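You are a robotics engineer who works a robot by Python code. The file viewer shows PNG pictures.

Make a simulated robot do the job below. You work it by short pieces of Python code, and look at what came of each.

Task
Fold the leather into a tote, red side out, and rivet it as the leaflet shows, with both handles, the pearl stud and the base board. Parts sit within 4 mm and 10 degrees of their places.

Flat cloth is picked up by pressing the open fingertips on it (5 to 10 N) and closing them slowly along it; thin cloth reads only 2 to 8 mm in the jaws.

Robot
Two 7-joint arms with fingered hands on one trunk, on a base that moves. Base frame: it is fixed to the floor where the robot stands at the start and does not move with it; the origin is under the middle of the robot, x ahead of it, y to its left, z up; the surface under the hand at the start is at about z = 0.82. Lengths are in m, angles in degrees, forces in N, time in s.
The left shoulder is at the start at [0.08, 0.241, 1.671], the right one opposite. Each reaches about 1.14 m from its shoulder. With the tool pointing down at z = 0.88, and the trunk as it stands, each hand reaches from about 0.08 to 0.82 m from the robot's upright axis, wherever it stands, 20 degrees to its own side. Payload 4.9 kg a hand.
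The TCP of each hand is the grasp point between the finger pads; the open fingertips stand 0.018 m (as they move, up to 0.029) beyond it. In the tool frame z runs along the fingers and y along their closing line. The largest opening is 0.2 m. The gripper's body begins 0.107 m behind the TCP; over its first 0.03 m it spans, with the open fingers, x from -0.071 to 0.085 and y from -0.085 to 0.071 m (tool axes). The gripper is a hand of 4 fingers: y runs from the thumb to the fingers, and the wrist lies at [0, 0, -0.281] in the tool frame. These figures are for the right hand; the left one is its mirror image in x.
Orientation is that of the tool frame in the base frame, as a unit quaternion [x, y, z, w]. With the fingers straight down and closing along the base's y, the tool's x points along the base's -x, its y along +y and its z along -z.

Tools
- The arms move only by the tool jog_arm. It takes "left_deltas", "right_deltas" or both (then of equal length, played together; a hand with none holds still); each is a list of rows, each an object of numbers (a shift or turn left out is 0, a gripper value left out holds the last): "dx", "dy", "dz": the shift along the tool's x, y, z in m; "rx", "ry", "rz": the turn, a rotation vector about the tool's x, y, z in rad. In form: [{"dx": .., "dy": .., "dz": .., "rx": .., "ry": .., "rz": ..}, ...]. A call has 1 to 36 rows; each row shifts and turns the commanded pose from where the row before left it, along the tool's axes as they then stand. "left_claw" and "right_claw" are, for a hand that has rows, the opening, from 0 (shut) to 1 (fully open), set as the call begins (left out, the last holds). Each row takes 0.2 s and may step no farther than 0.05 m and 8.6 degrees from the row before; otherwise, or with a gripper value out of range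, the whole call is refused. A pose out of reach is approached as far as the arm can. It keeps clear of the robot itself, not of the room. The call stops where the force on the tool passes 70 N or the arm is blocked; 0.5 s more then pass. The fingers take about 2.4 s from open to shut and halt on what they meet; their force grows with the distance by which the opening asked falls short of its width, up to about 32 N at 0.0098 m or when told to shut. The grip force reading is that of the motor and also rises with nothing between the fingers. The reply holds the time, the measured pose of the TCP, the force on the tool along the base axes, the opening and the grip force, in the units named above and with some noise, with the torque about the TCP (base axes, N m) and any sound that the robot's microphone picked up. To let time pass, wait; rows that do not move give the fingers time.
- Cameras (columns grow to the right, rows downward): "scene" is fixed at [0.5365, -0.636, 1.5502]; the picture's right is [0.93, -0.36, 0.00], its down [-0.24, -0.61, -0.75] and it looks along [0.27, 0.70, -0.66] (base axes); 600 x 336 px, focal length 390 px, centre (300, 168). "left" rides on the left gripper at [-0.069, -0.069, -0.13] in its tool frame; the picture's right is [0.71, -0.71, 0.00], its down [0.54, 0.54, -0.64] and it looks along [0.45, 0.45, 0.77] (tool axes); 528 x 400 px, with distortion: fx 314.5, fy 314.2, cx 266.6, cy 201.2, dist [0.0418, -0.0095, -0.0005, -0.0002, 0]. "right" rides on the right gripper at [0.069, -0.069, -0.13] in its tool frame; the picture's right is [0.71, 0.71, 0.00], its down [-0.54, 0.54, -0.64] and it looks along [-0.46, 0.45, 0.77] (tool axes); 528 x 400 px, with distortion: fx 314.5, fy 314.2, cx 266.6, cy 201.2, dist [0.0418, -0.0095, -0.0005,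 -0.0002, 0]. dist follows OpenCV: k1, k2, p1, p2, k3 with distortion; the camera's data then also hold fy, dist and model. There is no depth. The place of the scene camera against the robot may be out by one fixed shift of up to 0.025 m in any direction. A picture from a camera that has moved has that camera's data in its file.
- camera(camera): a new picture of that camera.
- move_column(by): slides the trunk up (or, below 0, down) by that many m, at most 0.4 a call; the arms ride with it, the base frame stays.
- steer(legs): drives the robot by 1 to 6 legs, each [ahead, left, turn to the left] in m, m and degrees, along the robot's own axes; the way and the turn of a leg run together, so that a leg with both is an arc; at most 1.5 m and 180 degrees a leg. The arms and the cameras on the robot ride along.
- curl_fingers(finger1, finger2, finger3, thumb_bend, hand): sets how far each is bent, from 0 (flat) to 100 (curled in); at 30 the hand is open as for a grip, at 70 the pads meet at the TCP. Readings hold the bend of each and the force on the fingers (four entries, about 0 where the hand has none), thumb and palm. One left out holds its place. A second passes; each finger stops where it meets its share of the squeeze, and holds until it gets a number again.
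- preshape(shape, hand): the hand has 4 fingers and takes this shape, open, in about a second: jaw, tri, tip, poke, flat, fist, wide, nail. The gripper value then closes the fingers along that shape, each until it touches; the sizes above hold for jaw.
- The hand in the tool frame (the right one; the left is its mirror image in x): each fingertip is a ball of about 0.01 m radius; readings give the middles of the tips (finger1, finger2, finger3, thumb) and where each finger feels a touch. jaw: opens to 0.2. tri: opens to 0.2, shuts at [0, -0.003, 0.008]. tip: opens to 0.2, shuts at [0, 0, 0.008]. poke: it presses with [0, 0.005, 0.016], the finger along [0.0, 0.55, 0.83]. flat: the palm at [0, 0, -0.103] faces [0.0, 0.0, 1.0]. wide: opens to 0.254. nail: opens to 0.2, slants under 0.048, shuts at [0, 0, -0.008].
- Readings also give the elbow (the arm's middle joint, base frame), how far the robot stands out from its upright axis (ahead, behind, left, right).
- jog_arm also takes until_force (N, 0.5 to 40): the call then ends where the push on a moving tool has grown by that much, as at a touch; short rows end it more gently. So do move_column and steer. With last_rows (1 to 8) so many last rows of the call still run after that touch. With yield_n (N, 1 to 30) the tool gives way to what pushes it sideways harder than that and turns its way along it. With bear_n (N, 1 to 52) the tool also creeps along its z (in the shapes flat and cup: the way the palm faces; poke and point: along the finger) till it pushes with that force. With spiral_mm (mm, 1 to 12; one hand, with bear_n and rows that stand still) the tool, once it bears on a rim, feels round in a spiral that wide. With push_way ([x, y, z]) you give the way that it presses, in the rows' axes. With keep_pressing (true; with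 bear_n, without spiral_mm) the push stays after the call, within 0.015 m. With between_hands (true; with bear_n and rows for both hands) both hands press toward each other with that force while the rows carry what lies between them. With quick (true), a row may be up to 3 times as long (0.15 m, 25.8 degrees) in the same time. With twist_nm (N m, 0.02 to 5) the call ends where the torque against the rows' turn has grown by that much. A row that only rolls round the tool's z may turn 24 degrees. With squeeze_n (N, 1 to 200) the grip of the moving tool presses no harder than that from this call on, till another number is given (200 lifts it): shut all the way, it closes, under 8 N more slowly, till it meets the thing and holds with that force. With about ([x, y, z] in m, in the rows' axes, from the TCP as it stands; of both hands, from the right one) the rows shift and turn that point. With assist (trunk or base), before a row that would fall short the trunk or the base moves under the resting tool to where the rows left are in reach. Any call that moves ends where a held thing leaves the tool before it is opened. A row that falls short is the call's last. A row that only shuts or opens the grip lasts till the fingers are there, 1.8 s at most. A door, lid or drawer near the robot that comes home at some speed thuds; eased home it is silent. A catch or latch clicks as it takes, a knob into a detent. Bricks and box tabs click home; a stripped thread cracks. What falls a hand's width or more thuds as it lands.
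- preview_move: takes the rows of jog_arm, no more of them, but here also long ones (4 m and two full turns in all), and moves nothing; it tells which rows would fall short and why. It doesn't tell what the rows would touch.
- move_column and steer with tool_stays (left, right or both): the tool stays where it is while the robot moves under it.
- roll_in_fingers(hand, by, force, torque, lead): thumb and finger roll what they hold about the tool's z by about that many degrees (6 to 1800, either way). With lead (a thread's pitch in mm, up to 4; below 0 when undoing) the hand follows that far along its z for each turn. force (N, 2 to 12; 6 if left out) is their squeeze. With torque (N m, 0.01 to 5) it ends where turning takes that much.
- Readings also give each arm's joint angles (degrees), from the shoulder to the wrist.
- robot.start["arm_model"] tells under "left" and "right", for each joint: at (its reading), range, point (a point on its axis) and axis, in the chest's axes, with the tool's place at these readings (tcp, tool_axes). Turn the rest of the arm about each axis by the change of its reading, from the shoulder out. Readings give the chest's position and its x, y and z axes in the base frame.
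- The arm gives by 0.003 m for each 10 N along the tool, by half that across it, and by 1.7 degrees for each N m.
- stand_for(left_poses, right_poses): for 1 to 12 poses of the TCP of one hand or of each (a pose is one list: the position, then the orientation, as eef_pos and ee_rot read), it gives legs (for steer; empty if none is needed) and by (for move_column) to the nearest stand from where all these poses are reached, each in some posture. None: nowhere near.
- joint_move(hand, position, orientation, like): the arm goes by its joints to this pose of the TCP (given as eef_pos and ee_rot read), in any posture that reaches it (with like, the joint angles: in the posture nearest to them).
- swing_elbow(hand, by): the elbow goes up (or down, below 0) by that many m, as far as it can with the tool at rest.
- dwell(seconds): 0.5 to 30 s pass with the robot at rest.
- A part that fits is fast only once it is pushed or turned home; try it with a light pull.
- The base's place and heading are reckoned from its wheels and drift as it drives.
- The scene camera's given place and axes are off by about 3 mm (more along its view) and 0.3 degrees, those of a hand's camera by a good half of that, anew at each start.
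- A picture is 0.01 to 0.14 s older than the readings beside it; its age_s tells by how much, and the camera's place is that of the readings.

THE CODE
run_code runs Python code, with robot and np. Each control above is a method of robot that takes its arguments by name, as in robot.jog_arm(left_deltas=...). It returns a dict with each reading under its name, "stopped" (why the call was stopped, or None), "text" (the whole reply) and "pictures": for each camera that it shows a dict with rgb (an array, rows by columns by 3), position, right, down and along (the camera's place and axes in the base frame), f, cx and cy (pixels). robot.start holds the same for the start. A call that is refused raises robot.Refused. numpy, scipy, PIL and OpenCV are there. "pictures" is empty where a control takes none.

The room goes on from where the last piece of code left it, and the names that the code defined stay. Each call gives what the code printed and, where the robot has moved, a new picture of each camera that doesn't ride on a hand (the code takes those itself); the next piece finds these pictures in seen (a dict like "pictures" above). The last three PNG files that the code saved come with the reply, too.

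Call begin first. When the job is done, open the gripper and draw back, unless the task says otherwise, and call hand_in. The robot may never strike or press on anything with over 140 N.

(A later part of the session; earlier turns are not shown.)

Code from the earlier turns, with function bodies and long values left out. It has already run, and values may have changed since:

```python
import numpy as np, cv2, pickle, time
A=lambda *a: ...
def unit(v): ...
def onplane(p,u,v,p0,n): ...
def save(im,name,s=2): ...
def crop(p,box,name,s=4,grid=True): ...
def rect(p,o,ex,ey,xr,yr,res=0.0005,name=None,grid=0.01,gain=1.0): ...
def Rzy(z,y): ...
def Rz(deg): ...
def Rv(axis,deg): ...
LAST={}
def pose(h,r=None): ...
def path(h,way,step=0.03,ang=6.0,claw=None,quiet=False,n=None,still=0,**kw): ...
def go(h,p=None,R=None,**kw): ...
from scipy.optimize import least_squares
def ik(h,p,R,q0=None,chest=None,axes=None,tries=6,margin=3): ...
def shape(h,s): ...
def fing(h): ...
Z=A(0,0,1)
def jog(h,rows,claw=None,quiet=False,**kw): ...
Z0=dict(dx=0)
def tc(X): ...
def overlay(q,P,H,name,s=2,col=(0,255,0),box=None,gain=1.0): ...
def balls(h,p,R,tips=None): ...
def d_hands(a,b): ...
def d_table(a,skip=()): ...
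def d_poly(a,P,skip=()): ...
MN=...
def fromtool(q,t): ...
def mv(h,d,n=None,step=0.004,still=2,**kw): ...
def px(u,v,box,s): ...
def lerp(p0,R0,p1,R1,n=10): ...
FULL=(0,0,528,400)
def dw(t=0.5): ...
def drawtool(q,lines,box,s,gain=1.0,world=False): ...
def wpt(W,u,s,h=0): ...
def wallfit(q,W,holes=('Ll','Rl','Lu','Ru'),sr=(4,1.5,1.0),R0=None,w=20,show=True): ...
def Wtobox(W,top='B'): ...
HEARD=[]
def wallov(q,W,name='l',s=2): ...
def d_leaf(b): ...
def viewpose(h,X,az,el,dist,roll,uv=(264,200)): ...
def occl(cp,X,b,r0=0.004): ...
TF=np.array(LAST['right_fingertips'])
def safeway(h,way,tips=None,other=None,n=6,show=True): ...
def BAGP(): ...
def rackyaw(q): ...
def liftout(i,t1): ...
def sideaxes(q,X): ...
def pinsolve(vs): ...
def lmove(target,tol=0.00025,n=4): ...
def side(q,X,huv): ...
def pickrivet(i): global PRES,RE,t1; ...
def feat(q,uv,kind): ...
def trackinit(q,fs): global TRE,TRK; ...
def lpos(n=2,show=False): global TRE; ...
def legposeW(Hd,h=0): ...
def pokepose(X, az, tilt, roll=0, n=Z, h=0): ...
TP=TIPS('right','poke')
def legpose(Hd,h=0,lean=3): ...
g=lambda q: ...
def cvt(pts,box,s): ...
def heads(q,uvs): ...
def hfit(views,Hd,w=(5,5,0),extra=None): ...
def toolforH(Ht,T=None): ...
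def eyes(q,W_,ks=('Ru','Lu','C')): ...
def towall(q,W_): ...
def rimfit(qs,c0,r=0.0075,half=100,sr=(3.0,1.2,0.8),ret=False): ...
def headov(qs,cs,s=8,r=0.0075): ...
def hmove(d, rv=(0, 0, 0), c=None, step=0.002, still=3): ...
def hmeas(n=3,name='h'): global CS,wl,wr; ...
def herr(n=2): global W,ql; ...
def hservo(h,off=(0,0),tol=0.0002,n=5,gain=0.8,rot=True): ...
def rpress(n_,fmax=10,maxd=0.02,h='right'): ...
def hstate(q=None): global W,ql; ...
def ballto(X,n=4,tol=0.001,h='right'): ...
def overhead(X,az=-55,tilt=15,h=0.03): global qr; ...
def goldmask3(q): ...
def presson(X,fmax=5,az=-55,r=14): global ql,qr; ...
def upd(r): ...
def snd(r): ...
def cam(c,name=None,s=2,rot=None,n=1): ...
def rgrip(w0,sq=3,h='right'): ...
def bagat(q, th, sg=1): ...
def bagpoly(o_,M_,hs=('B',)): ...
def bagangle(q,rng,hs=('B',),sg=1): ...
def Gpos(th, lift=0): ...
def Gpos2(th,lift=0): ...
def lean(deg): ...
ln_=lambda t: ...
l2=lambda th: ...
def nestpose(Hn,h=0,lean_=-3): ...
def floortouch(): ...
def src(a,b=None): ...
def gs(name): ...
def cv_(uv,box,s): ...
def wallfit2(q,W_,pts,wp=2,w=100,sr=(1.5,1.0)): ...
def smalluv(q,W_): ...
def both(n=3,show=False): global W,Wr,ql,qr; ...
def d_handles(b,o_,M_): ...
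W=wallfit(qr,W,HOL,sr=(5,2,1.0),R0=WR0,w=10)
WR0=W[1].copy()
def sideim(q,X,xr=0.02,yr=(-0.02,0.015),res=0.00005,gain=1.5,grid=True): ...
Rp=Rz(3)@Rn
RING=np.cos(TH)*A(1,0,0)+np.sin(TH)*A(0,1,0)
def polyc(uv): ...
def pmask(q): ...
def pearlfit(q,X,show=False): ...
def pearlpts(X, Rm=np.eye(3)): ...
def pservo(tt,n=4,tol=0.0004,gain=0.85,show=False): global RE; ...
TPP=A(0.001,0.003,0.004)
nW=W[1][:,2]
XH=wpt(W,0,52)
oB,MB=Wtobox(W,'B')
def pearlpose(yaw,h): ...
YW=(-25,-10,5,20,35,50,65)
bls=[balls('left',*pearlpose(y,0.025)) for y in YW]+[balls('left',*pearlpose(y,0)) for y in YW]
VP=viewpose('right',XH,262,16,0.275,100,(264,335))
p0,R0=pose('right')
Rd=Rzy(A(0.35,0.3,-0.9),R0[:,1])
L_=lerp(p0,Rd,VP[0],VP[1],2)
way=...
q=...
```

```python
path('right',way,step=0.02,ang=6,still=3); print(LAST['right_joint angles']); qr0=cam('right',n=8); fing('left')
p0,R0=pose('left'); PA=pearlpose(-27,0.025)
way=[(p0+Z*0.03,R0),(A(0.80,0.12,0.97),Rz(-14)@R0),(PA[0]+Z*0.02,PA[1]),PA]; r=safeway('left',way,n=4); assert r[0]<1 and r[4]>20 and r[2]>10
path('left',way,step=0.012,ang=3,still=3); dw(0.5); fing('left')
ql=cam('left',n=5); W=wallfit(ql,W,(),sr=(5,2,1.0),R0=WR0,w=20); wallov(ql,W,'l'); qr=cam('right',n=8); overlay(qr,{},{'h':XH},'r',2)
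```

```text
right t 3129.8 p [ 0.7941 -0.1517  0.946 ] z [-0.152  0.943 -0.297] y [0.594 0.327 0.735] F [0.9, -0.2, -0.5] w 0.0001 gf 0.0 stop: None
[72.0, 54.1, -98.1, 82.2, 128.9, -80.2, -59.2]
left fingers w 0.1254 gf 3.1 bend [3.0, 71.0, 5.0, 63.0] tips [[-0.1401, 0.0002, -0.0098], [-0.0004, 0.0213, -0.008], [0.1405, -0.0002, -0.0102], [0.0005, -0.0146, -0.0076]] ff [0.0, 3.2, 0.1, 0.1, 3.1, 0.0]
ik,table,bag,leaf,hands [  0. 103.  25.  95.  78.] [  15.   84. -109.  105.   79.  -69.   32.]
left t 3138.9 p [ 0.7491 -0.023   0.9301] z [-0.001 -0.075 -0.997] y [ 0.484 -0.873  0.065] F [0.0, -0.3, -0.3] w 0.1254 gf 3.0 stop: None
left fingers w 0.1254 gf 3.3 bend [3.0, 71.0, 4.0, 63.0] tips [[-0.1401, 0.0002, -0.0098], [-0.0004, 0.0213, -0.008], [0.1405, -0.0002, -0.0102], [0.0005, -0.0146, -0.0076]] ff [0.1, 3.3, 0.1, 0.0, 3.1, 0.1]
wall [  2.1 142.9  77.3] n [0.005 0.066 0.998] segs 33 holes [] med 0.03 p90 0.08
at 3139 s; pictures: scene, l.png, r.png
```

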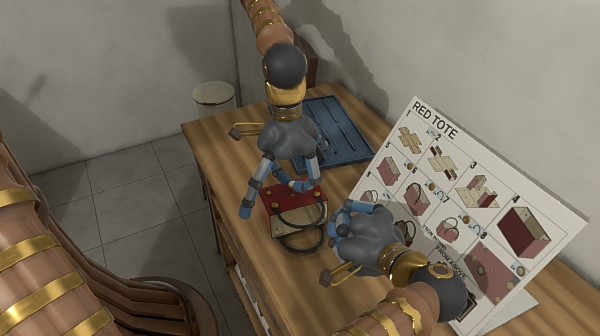

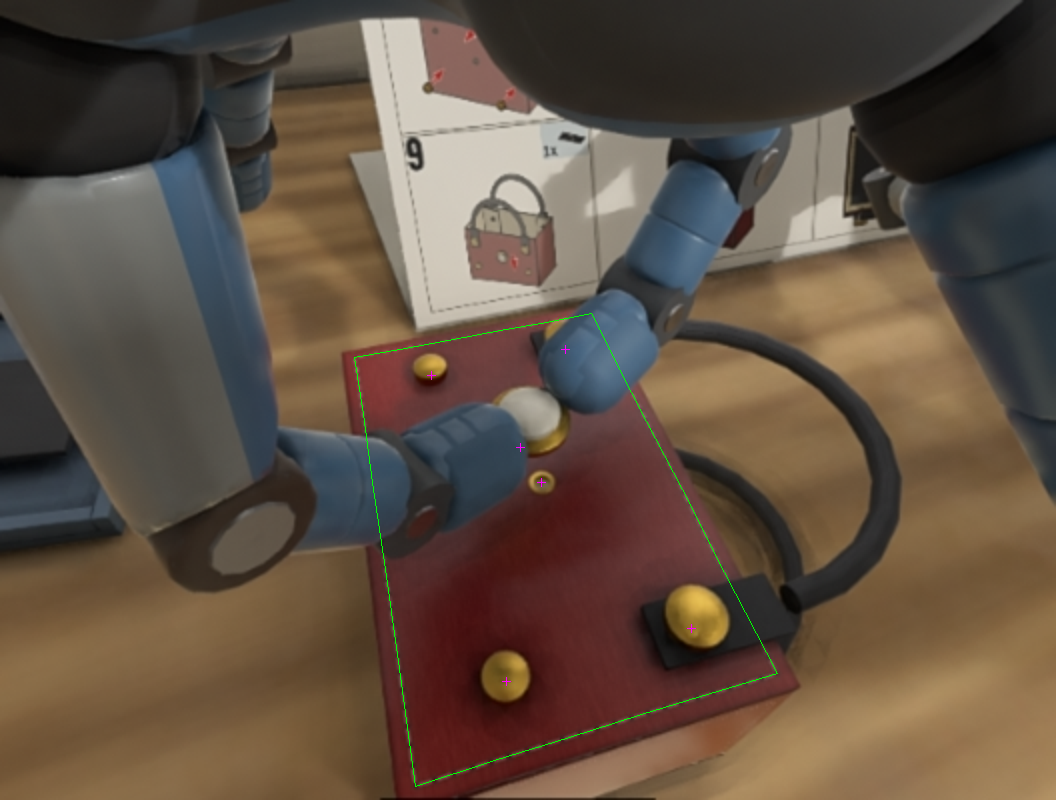

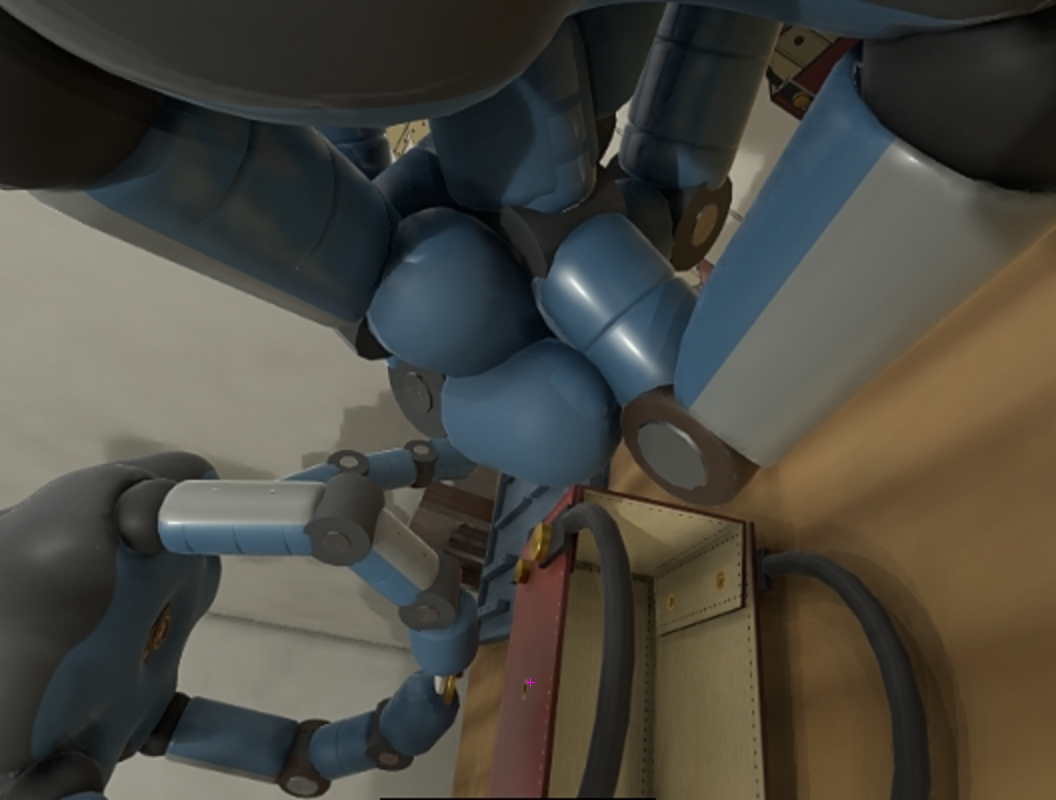

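```python
W=wallfit(ql,W,('C',),sr=(1.5,1.0),R0=WR0,w=20); WR0=W[1].copy(); nW=W[1][:,2]; XH=wpt(W,0,52)
def pview(q,xr=0.016,yr=(-0.006,0.036),res=0.00005,huv=None,gain=1.8):
    if huv is None:
        X0=onplane(q,*px(525,688,FULL,2),XH,unit(q['position']-XH)) if HUV is None else onplane(q,*HUV,XH,unit(q['position']-XH))
    else: X0=onplane(q,*huv,XH,unit(q['position']-XH))
    ex,ey,d=sideaxes(q,X0); im=rect(q,X0,ex,ey,(-xr,xr),yr,res,gain=gain); return im,X0,ex,ey
HUV=None
MEAS=[(ql,W,qr)]
im,X0,ex,ey=pview(qr); im=im.copy(); im[int(0.036/0.00005),::8]=(255,0,255); im[::8,320]=(255,0,255); save(im,'p',1.2)
```

```text
wall [  2.1 142.9  77.2] n [0.004 0.066 0.998] segs 33 holes ['C'] med 0.03 p90 0.11
at 3139 s; pictures: p.png
```

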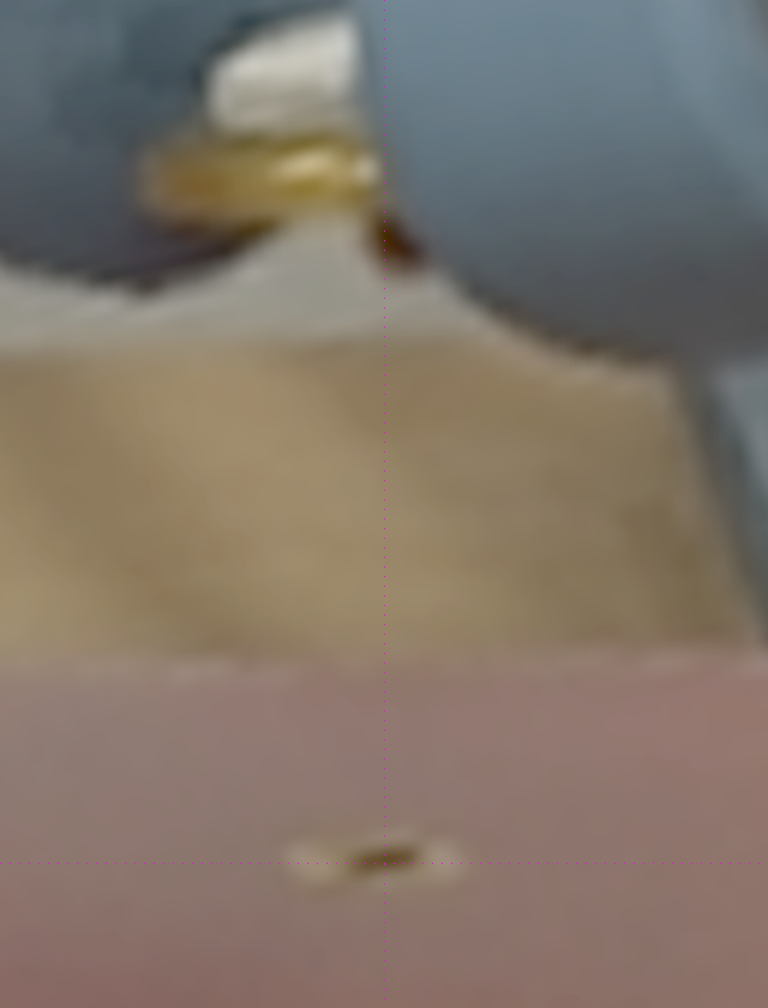

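```python
ims=[]
for yaw in (-8,14):
    P_=pearlpose(yaw,0.025); r=safeway('left',[P_],n=3); assert r[4]>20
    go('left',*P_,step=0.005,ang=3,still=3,quiet=True); dw(0.6); ql=cam('left',n=6); W=wallfit(ql,W,('C',),sr=(5,2,1.0),R0=WR0,w=20); qr=cam('right',n=10); MEAS.append((ql,W,qr))
    im,X0,ex,ey=pview(qr); im=im.copy(); im[int(0.036/0.00005),::8]=(255,0,255); im[::8,320]=(255,0,255); ims.append(im)
save(np.hstack(ims),'p',1.2); save(np.hstack([drawtool(m[0],[],(220,165,310,255),6,1.3) for m in MEAS]),'l',1)
```

```text
ik,table,bag,leaf,hands [  0. 101.  25. 109.  83.] [  15.   81. -108.  104.   77.  -72.   51.]
wall [  2.9 144.5  76.9] n [0.005 0.067 0.998] segs 34 holes ['C'] med 0.05 p90 0.18
ik,table,bag,leaf,hands [  0.  99.  25. 148.  47.] [  15.   80. -106.  104.   76.  -73.   72.]
wall [  3.2 143.2  77. ] n [0.003 0.063 0.998] segs 30 holes ['C'] med 0.02 p90 0.05
at 3146 s; pictures: scene, p.png, l.png
```

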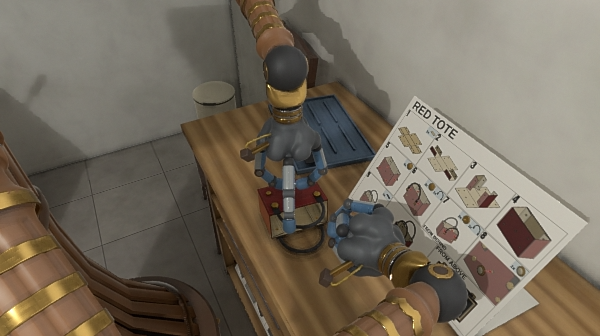

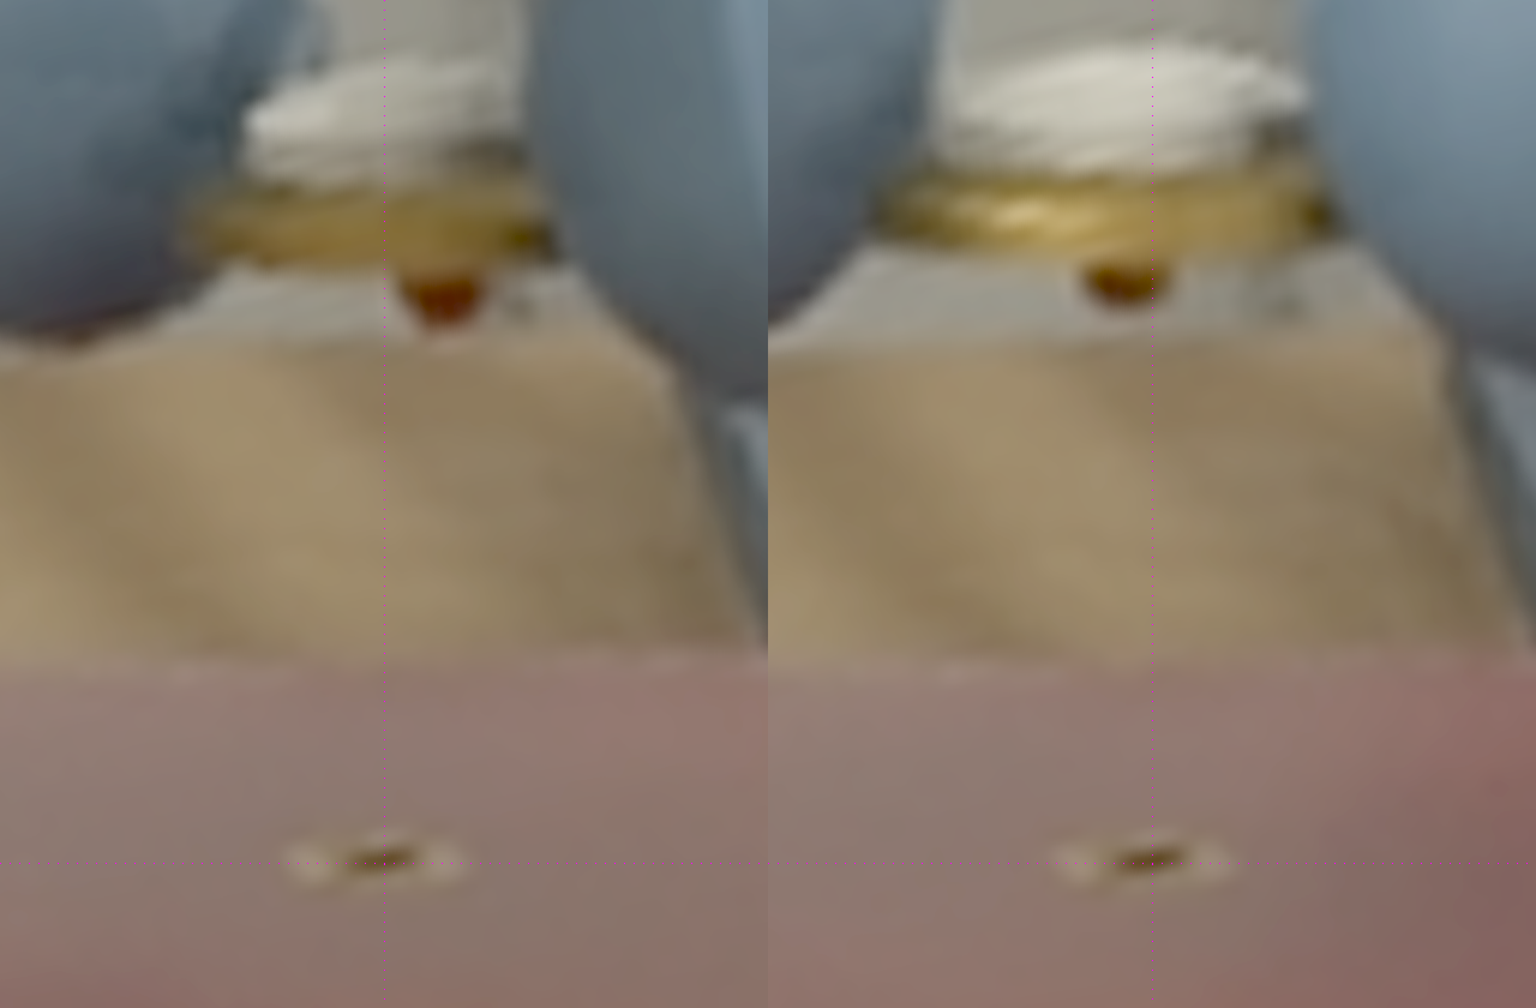

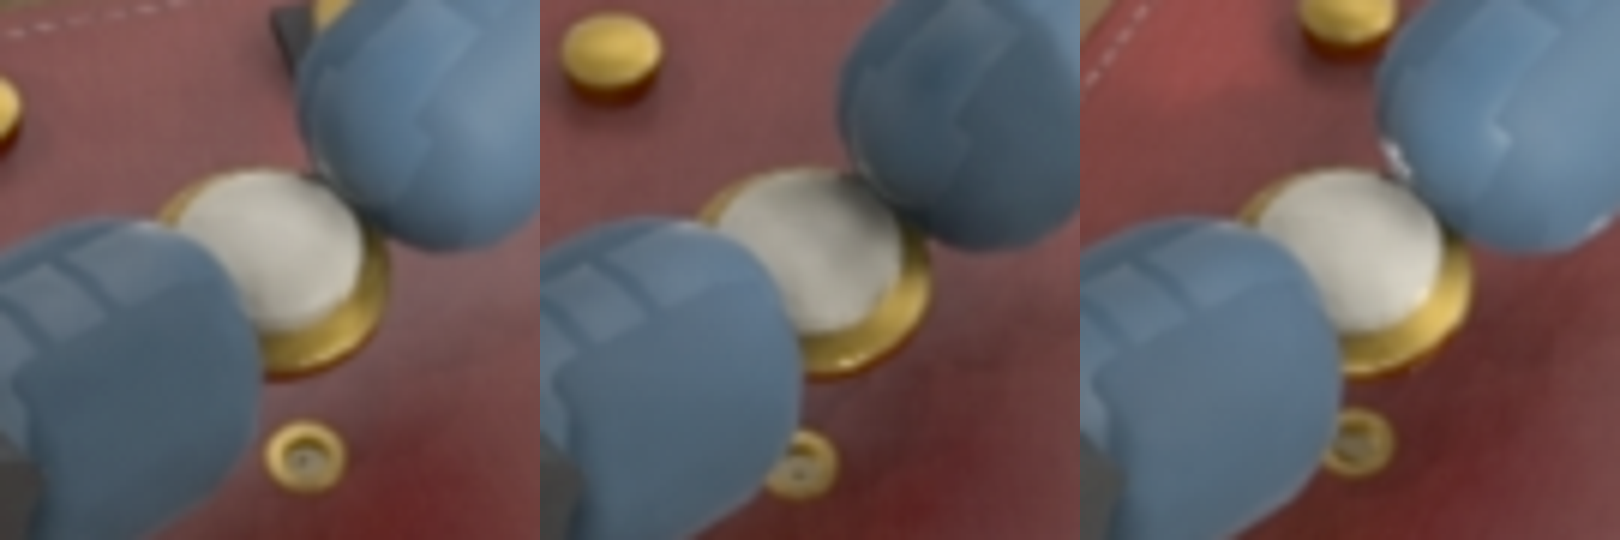

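```python
OBS=[((401,277),(380,862)),((442,333),(378,862)),((358,313),(379,862))]
MEAS=[(a,wallfit(a,w_,(),sr=(1.0,),R0=WR0,w=20,show=False),b) for a,w_,b in MEAS]
def pres(T):
    r=[]
    for (a,w_,b),(pp,hh) in zip(MEAS,OBS):
        rel_=WR0@((fromtool(a,T)-wpt(w_,0,52))@w_[1]); ex,ey,d=sideaxes(b,XH); D=np.linalg.norm(b['position']-XH); k=D/(D-rel_@d)
        r+=[k*(rel_@ex)*1000-(pp[0]-hh[0])/24,k*(rel_@ey)*1000-(hh[1]-pp[1])/24]
    return A(r)
s=least_squares(pres,TPP,x_scale=0.001); print(s.x*1000,s.fun); TP1=s.x
ims=[]
for a,w_,b in MEAS[::2]:
    c=TP1-A(0,0,0.003); ims.append(drawtool(a,[c+0.011*RING-A(0,0,0.0028),c+0.0082*RING[::2]-A(0,0,0.006)],(230,180,300,240),10,1.3))
save(np.hstack(ims),'l',1)
```

```text
[1.7447 2.8197 7.294 ] [ 0.0879 -0.0798 -0.1643  0.0656  0.0853  0.0135]
at 3146 s; pictures: l.png
```

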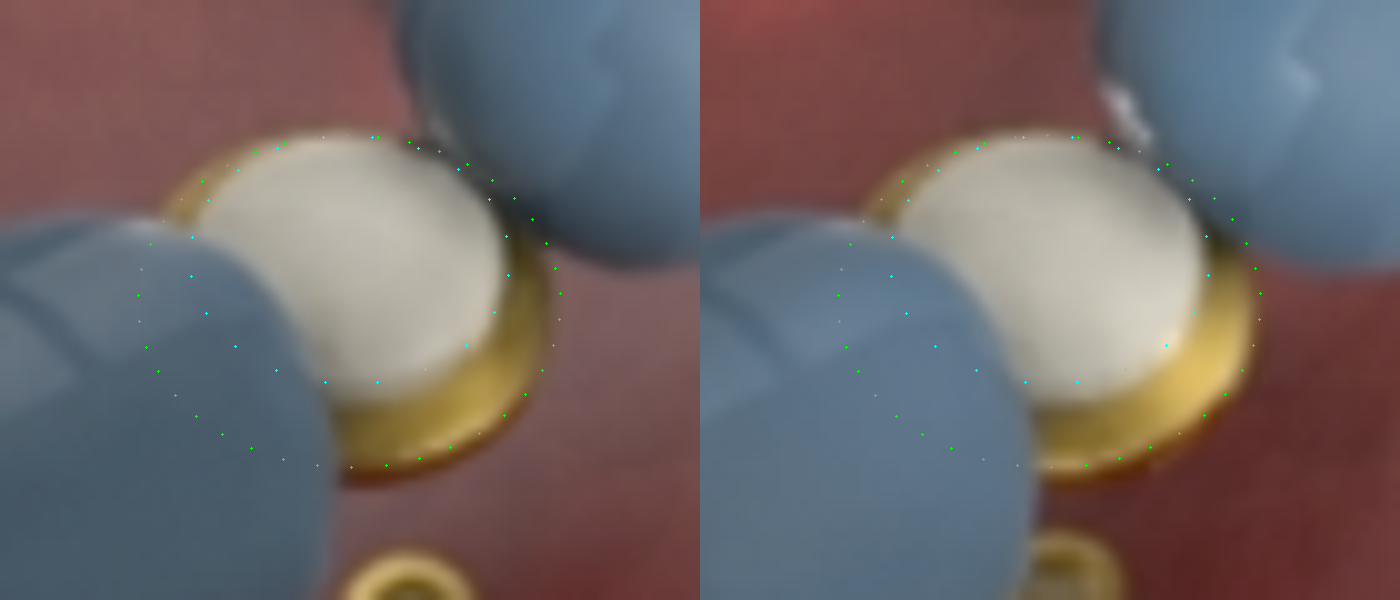

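```python
TP1=A(0.00162,0.00295,0.0073)
def perr(n=2):
    global ql,W
    ql=cam('left',n=n); W=wallfit(ql,W,(),sr=(3,1.0),R0=WR0,w=30,show=False); return (fromtool(ql,TP1)-wpt(W,0,52))@W[1]
def pgo(h,n=5,tol=0.0002,gain=0.75,off=(0,0)):
    for it in range(n+1):
        e=perr()-A(off[0],off[1],h)/1000
        if (np.hypot(e[0],e[1])<tol and abs(e[2])<0.0005) or it==n: break
        mv('left',-(W[1]@e)*(1 if np.linalg.norm(e)>0.003 else gain),step=0.002 if np.linalg.norm(e)>0.003 else 0.001,still=3,quiet=True)
    print('h',h,'at',np.round(e*1000+A(off[0],off[1],h),2),it,LAST['left_ft_force'],LAST['left_finger forces']); return e
def pside(n=5):
    q=cam('right',n=n); im,_,_,_=pview(q,xr=0.018,yr=(-0.006,0.018),res=0.00007); im=im.copy(); im[int(0.018/0.00007),::8]=(255,0,255); im[::8,int(0.018/0.00007)-3]=(255,0,255); return im
ims=[]
for h in (10,6,4): pgo(h); ims.append(pside())
save(np.hstack(ims),'p',1)
```

```text
h 10 at [-0.4   0.27  9.22] 5 [0.6, 0.4, 0.7] [0.0, 3.3, 0.0, 0.1, 3.2, 0.0]
h 6 at [-0.18  0.31  6.45] 5 [0.0, -0.9, 0.2] [0.0, 3.2, 0.1, 0.0, 3.2, 0.0]
h 4 at [ 0.6  -0.15  4.61] 5 [0.3, -0.5, -0.7] [0.1, 3.2, 0.0, 0.0, 3.2, 0.0]
at 3167 s; pictures: scene, p.png
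```

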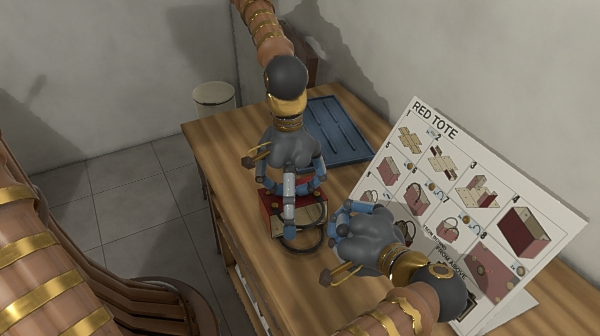

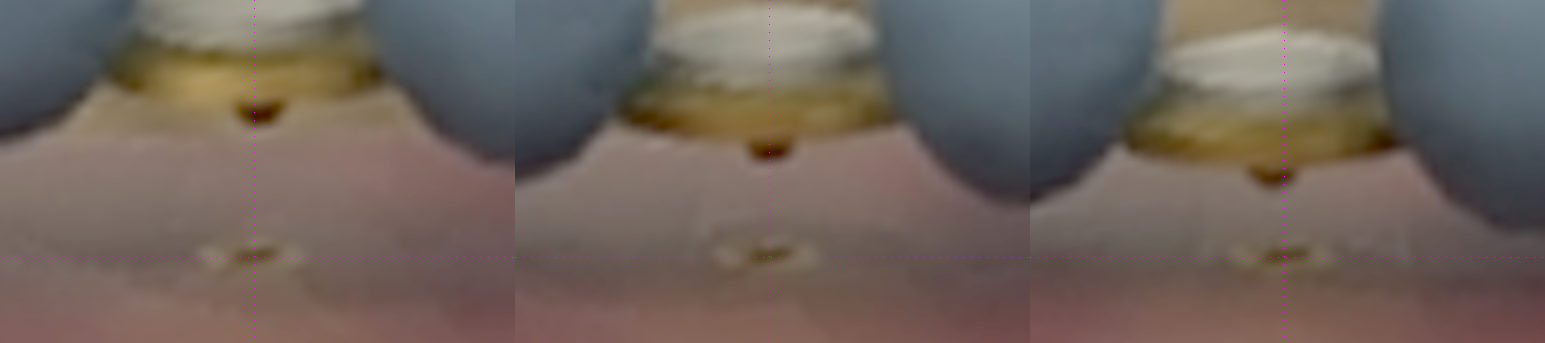

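```python
ims=[]
for h in (3,2,1):
    pgo(h,n=6,tol=0.0003,gain=0.6); ims.append(pside())
    if abs(LAST['left_finger forces'][1]-3.25)>0.5 or abs(LAST['left_finger forces'][4]-3.2)>0.5: break
save(np.hstack(ims),'p',1); print(LAST['left_touch'])
```

```text
h 3 at [-0.22 -0.24  3.45] 6 [-0.6, 0.0, 0.2] [0.0, 3.2, 0.0, 0.0, 3.2, 0.0]
h 2 at [0.11 0.04 2.42] 5 [-1.1, -0.6, 0.0] [0.0, 3.1, 0.1, 0.1, 3.2, 0.0]
h 1 at [-0.15  0.07  1.  ] 4 [-0.2, -0.2, -0.2] [0.1, 3.2, 0.0, 0.0, 3.3, 0.1]
[None, [0.0013, 0.0139, 0.0011], None, [0.0024, -0.0063, 0.001]]
at 3187 s; pictures: scene, p.png
```

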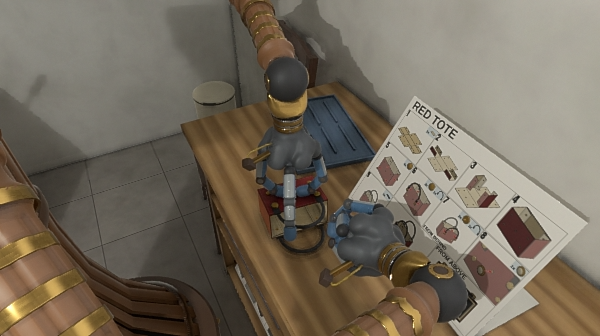

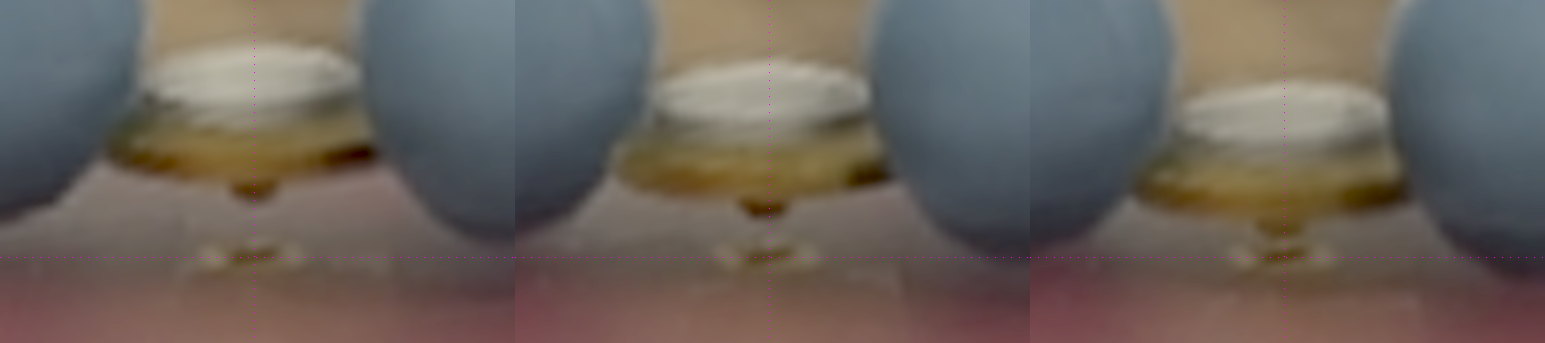

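```python
ims=[]
for i in range(7):
    e=perr(); mv('left',-W[1]@A(e[0]*0.4,e[1]*0.4,0.0005),n=1,still=3,quiet=True); e=perr(); ff=LAST['left_finger forces']; print(i,np.round(e*1000,2),LAST['left_ft_force'],ff,tc(W[0]))
    if i%2==1: ims.append(pside())
    if abs(ff[1]-3.22)>0.4 or abs(ff[4]-3.22)>0.4 or e[2]<-0.0024: break
ims.append(pside()); save(np.hstack(ims[-3:]),'p',1); print(LAST['left_touch'],HEARD[-1:])
```

```text
0 [-0.61 -0.33  0.2 ] [-0.3, 0.2, -0.5] [0.1, 3.1, 0.0, 0.0, 3.3, 0.1] [  3.3 143.2  76.4]
1 [-0.62 -0.31  0.19] [0.1, 0.0, 0.3] [0.0, 3.2, 0.0, 0.1, 3.2, 0.1] [  3.3 143.2  76.4]
2 [ 0.19 -0.13 -0.66] [0.4, 0.0, -1.0] [0.0, 3.1, 0.1, 0.0, 3.2, 0.1] [  2.1 142.9  76.2]
3 [ 0.2  -0.12 -0.65] [-0.3, -0.3, -0.4] [0.0, 3.2, 0.0, 0.1, 3.2, 0.0] [  2.1 142.9  76.2]
4 [-0.06  0.71 -1.88] [0.4, 0.2, 0.0] [0.0, 3.1, 0.1, 0.0, 3.2, 0.1] [  4.6 142.3  75.7]
5 [ 0.38 -0.05 -2.7 ] [-0.2, 0.3, -0.1] [0.0, 3.3, 0.1, 0.0, 3.2, 0.0] [  3.1 142.7  75.5]
[None, [0.0012, 0.0144, 0.0007], None, [0.0015, -0.0068, 0.001]] [(2977.1, 'heard: snap')]
at 3195 s; pictures: scene, p.png
```

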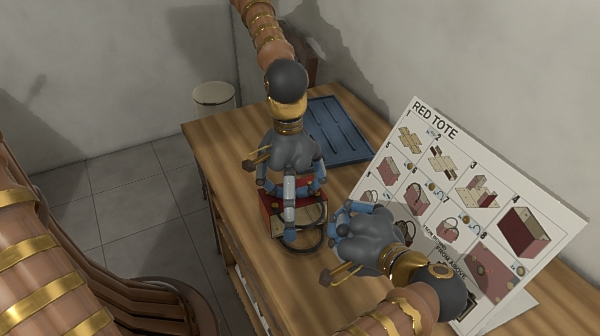

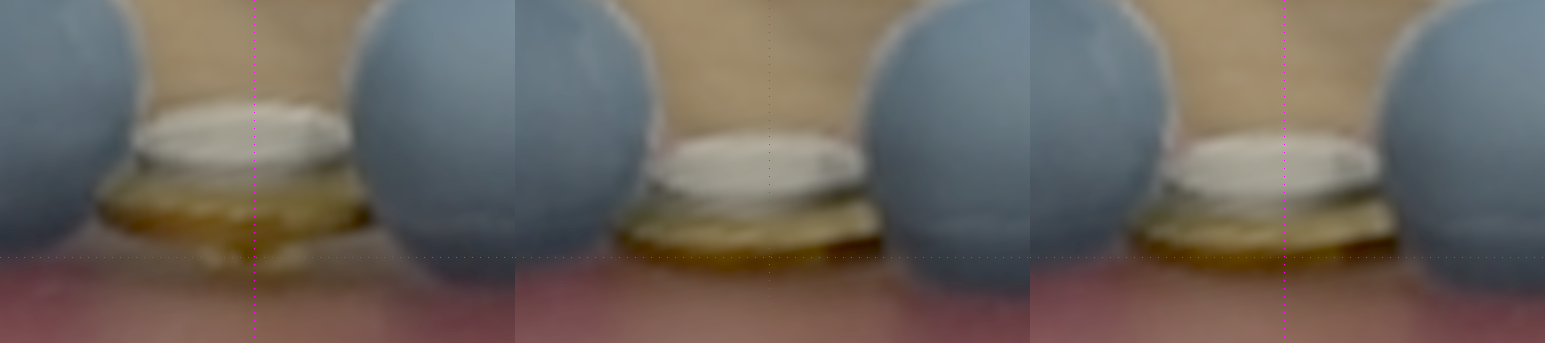

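```python
mv('left',-W[1]@A(0.0001,0,0.0007),n=1,still=3,quiet=True); e=perr(); print(np.round(e*1000,2),LAST['left_finger forces']); i0=pside()
jog('left',[Z0]*8,claw=0.17,squeeze_n=2,quiet=True); dw(0.8); fing('left'); i1=pside()
mv('left',nW*0.008,step=0.002,quiet=True); mv('left',nW*0.03,step=0.006,quiet=True); i2=pside()
save(np.hstack([i0,i1,i2]),'p',1); ql=cam('left',n=4); W=wallfit(ql,W,(),sr=(4,2,1.0),R0=WR0,w=20); c=wpt(W,0,52); overlay(ql,{'r':list(c+(0.011*RING+Z*0.003)@W[1].T)},{'c':c},'l',5,box=(200,180,350,310)); print(HEARD[-1:])
```

```text
[ 0.37 -0.05 -2.71] [0.0, 3.4, 0.1, 0.1, 3.2, 0.0]
left nail w 0.0375 gf 0.0 bend [0.0, 67.0, 0.0, 59.0] tips [[-0.1467, 0.0004, -0.0129], [0.0005, 0.0298, -0.0077], [0.1465, 0.0001, -0.0127], [0.0004, -0.0259, -0.0092]] ff [0.0, 0.8, 0.0, 0.1, 0.3, 0.0]
wall [  1.7 144.3  76.7] n [0.007 0.066 0.998] segs 29 holes [] med 0.02 p90 0.05
[(2977.1, 'heard: snap')]
at 3203 s; pictures: scene, p.png, l.png
```

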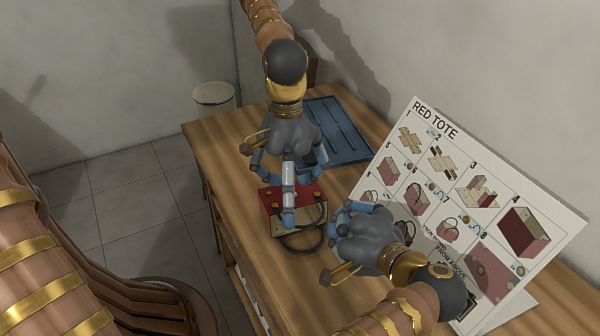

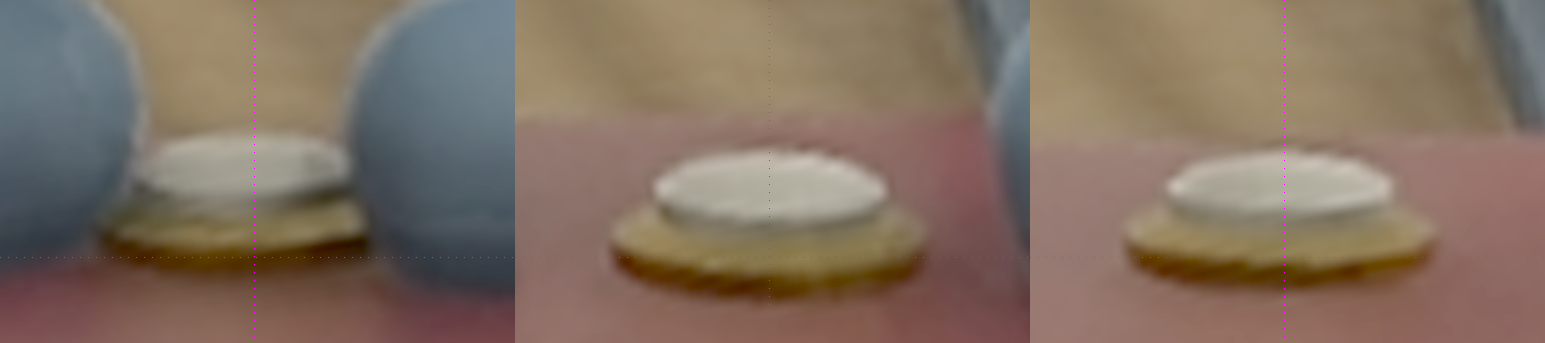

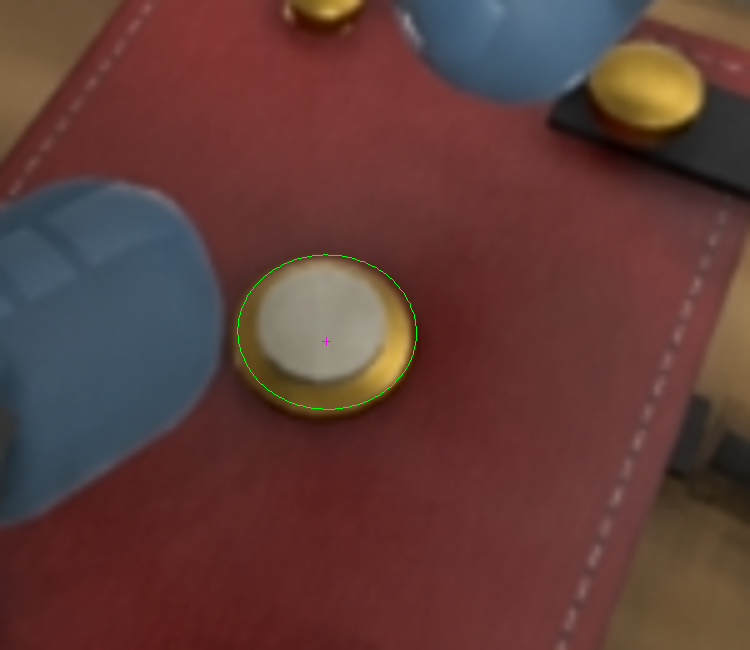

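```python
p0,R0=pose('left'); pW=A(0.70,0.22,1.0); RW=Rzy(A(0.1,-0.25,-1),A(0.5,-0.87,0)); way=[(p0+A(0,0.03,0.05),R0),(pW,RW)]; r=safeway('left',way); assert r[0]<1 and r[4]>15
path('left',way,step=0.02,ang=6,still=2)
nW=W[1][:,2]; XPe=wpt(W,0,52,6.5); PP=pokepose(XPe+A(0.012,-0.012,0),-55,15,0,nW,0.035)
p0,R0=pose('right'); pm=A(0.77,-0.15,1.07); Rm1=Rzy(A(-0.1,0.35,-0.9),R0[:,1])
for sg in (1,-1):
    Rm2=Rv(Rm1[:,2],sg*80)@Rm1; way=[(p0+A(0,-0.02,0.06),R0),(pm,Rm1),(pm,Rm2),(pm,PP[1]),(PP[0]+A(0.0,-0.02,0.04),PP[1]),PP]; r=safeway('right',way,tips=TP)
    if r[0]<1 and min(r[1:])>15: break
else: raise SystemExit('no way')
path('right',way[:4],step=0.02,ang=6); shape('right','poke'); dw(0.5); fing('right'); path('right',way[4:],step=0.012,ang=5,still=3); print(LAST['right_joint angles']); PK=A(LAST['right_fingertips'][3]); print(PK)
qr=cam('right',n=3); Wr=wallfit(qr,W,(),sr=(5,2,1.0),R0=WR0,w=40); overlay(qr,{},{'b':fromtool(qr,PK),'x':wpt(Wr,0,52,6.5)},'r',2); ql=cam('left','l',2,n=2)
```

```text
ik,table,bag,leaf,hands [  0. 124.  48. 164.  44.] [  57.   93. -113.  136.   71.  -57.   23.]
left t 3207.2 p [0.6999 0.2215 0.9994] z [ 0.095 -0.245 -0.965] y [ 0.492 -0.831  0.26 ] F [-0.4, -0.2, 0.0] w 0.0344 gf 0.1 stop: None
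ik,table,bag,leaf,hands [  0.  83.  40.  81. 128.] [  42.   94. -117.  112.   98.  -56.  119.]
right t 3214.2 p [ 0.7696 -0.1496  1.0691] z [-0.149  0.207 -0.967] y [ 0.556 -0.791 -0.255] F [-0.6, -0.3, 1.1] w 0.0001 gf 0.2 stop: None
right poke w 0.0001 gf 0.0 bend [75.0, 75.0, 75.0, 81.0] tips [[0.0345, -0.0002, -0.0385], [0.0002, 0.0343, -0.0379], [-0.0343, -0.0004, -0.0389], [-0.0001, -0.0003, 0.008]] ff [0.1, 0.1, 0.0, 0.0, 0.1, 0.0]
right t 3220.3 p [ 0.7654 -0.0419  0.9614] z [-0.145  0.208 -0.967] y [ 0.556 -0.792 -0.253] F [0.0, 1.0, -0.6] w 0.0001 gf 0.1 stop: None
[38.8, 100.1, -121.7, 113.5, 102.2, -48.9, 117.9]
[-0.0001 -0.0003  0.008 ]
wall [  3.7 144.9  76.9] n [0.002 0.067 0.998] segs 28 holes [] med 0.04 p90 0.09
at 3220 s; pictures: scene, r.png, l.png
```

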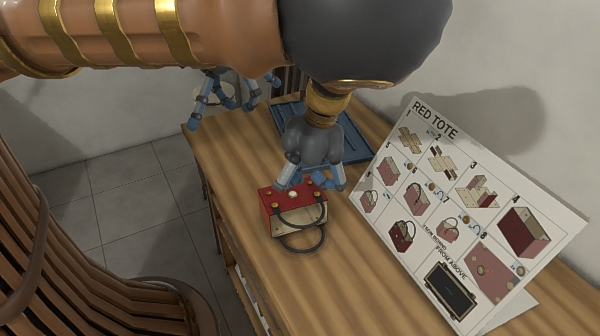

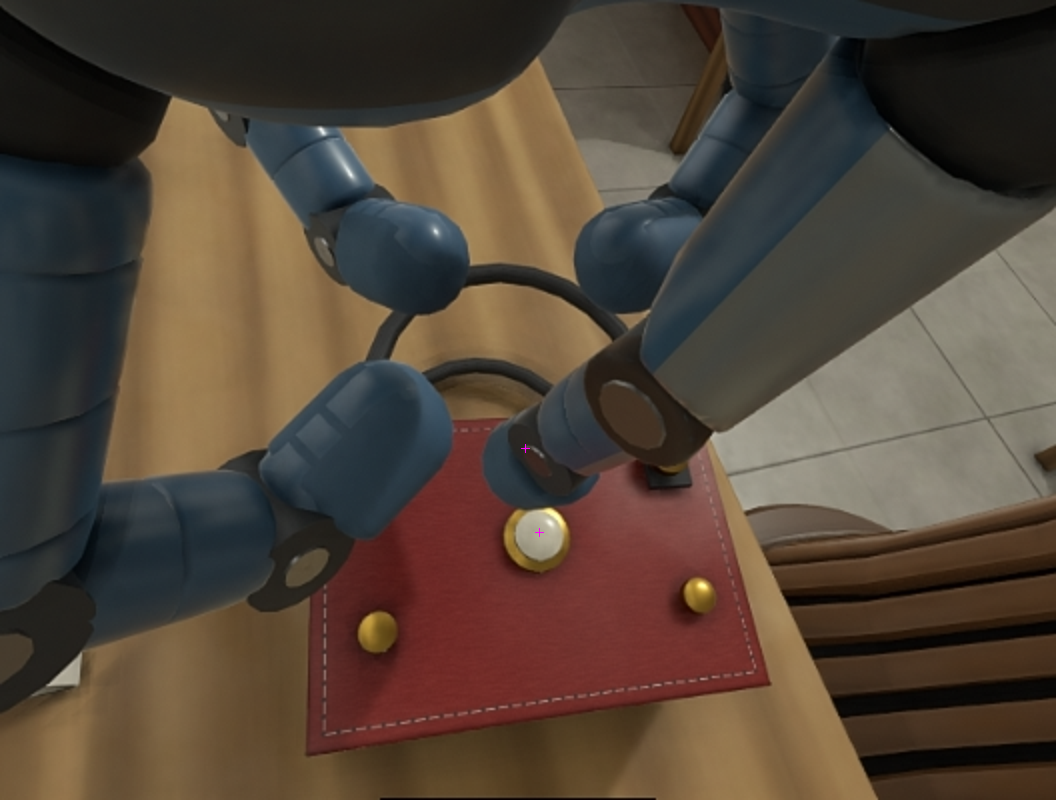

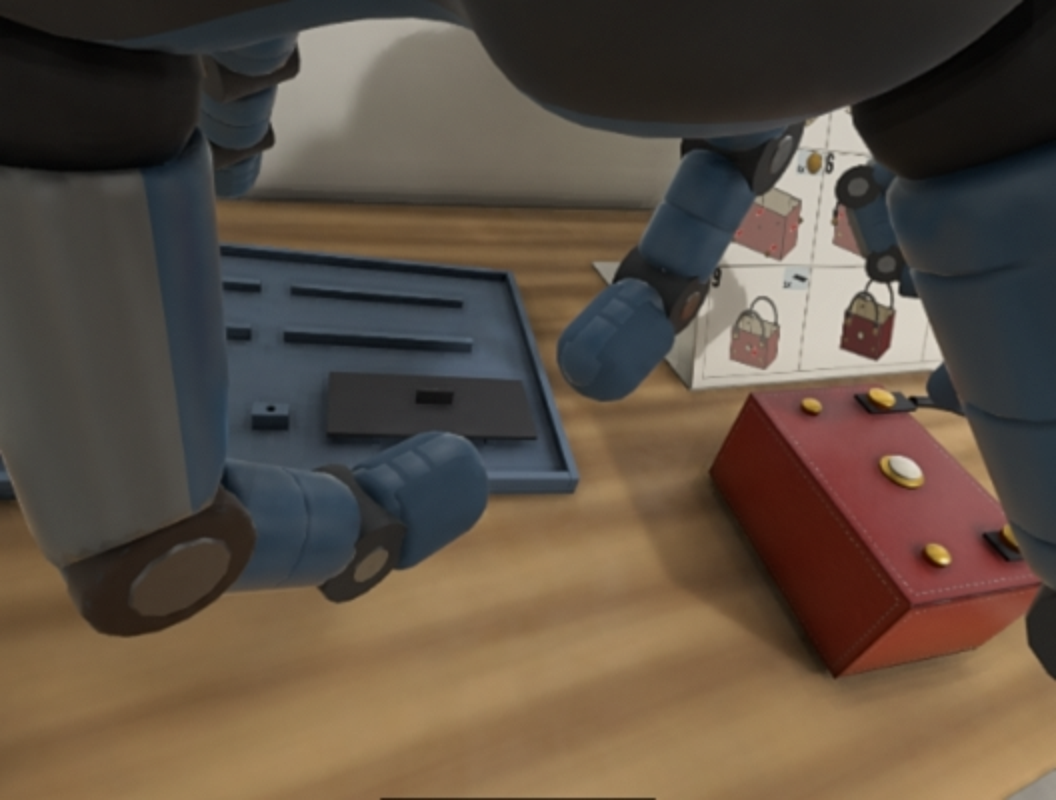

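```python
X2=wpt(Wr,0,52,6.5)+A(0.0005,-0.001,0)
ballto(X2+nW*0.025,tol=0.002); ballto(X2+nW*0.014); ok=rpress(nW,fmax=4.8,maxd=0.016); ql=cam('left',n=3); print(ok,HEARD[-2:],LAST['right_touch']); crop(ql,(340,160,528,350),'l',4)
```

```text
ball err [-0.4 -0.2 -0.3] 2 [37.3, 99.5, -123.3, 114.1, 100.1, -47.1, 120.5]
ball err [-0.2  0.1 -0.6] 1 [37.1, 98.5, -124.0, 113.5, 99.2, -46.8, 120.7]
2.0 [-0.3 -1.2 -0.6] [0.0, 0.1, 0.0, 0.0, 1.0, 0.1] L [0.5, 0.4, -0.5]
2.7 [-0.3  0.8 -0.2] [0.0, 0.0, 0.0, 0.0, 1.1, 0.1] L [-0.1, 0.4, -0.3]
   >>> 3230.0 heard: snap
3.4 [-0.1 -0.3  3.5] [0.0, 0.1, 0.0, 0.0, 4.4, 0.0] L [-0.6, -0.1, 0.1]
True [(2977.1, 'heard: snap'), (3230.0, 'heard: snap')] [None, None, None, [-0.0059, -0.0001, 0.0186]]
at 3230 s; pictures: scene, l.png
```

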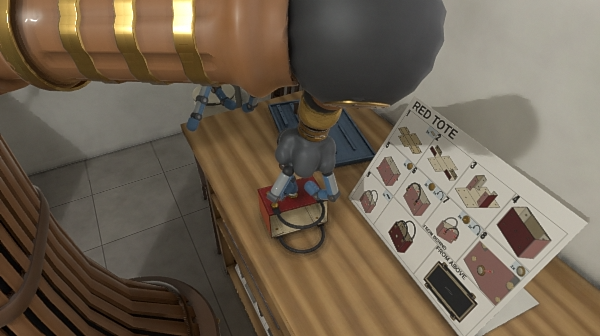

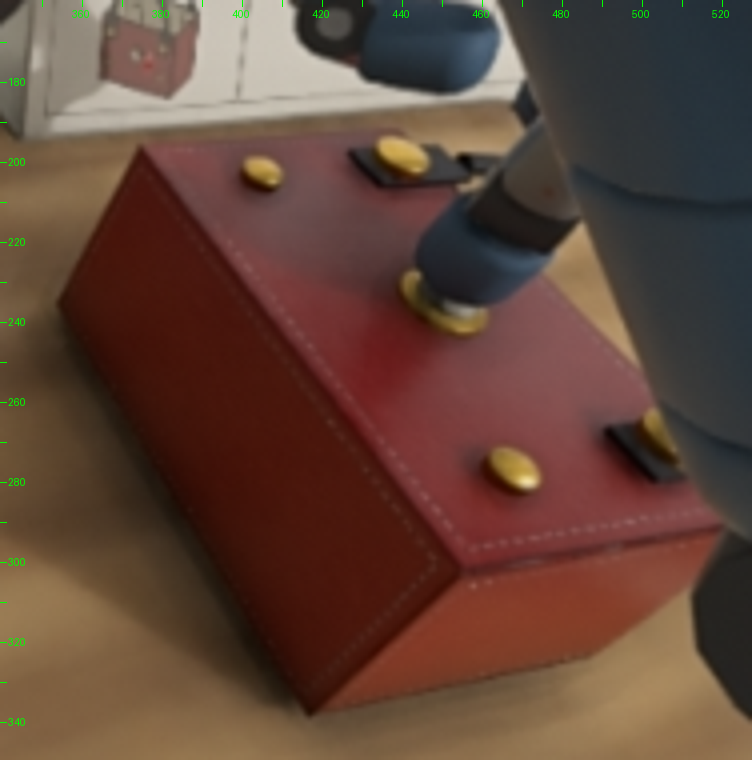

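```python
dw(0.8); mv('right',nW*0.004,step=0.001,quiet=True); mv('right',nW*0.035,step=0.006,quiet=True); print(HEARD)
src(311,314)
```

```text
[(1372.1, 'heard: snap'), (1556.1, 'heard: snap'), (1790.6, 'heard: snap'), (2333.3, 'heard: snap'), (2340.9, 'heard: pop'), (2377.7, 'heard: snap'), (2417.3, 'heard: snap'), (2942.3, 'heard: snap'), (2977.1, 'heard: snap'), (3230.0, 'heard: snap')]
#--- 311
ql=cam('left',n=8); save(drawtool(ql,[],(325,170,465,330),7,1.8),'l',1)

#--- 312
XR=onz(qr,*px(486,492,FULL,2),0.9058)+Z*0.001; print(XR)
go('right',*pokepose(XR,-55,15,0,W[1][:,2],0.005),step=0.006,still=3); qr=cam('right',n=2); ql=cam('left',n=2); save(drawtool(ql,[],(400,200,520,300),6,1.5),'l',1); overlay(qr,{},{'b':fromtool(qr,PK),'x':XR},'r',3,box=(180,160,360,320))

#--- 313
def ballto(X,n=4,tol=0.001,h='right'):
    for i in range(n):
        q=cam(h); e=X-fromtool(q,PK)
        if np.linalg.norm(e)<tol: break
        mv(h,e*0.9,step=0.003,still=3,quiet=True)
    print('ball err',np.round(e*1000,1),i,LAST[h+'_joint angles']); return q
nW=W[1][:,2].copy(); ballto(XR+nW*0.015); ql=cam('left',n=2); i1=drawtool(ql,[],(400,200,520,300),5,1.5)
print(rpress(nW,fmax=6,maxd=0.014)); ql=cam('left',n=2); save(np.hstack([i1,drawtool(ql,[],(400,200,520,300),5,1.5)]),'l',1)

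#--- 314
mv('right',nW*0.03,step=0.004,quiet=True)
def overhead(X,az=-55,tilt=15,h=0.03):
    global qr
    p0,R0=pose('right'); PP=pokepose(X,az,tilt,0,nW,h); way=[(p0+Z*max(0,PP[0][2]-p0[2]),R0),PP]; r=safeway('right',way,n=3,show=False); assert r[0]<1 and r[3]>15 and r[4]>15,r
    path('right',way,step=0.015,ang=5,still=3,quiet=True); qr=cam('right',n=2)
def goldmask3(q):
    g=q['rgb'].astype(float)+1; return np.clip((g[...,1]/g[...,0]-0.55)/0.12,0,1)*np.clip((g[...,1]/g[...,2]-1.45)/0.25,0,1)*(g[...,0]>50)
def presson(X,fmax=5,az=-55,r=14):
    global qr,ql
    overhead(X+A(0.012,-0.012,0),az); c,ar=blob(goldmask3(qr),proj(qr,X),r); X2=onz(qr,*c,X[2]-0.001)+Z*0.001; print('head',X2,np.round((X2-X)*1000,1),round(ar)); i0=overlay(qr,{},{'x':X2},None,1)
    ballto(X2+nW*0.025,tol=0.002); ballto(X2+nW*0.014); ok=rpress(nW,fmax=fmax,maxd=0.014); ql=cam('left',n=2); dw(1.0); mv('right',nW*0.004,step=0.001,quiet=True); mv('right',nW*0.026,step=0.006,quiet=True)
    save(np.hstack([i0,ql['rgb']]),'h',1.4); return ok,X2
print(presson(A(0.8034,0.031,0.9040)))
at 3234 s; pictures: scene
```

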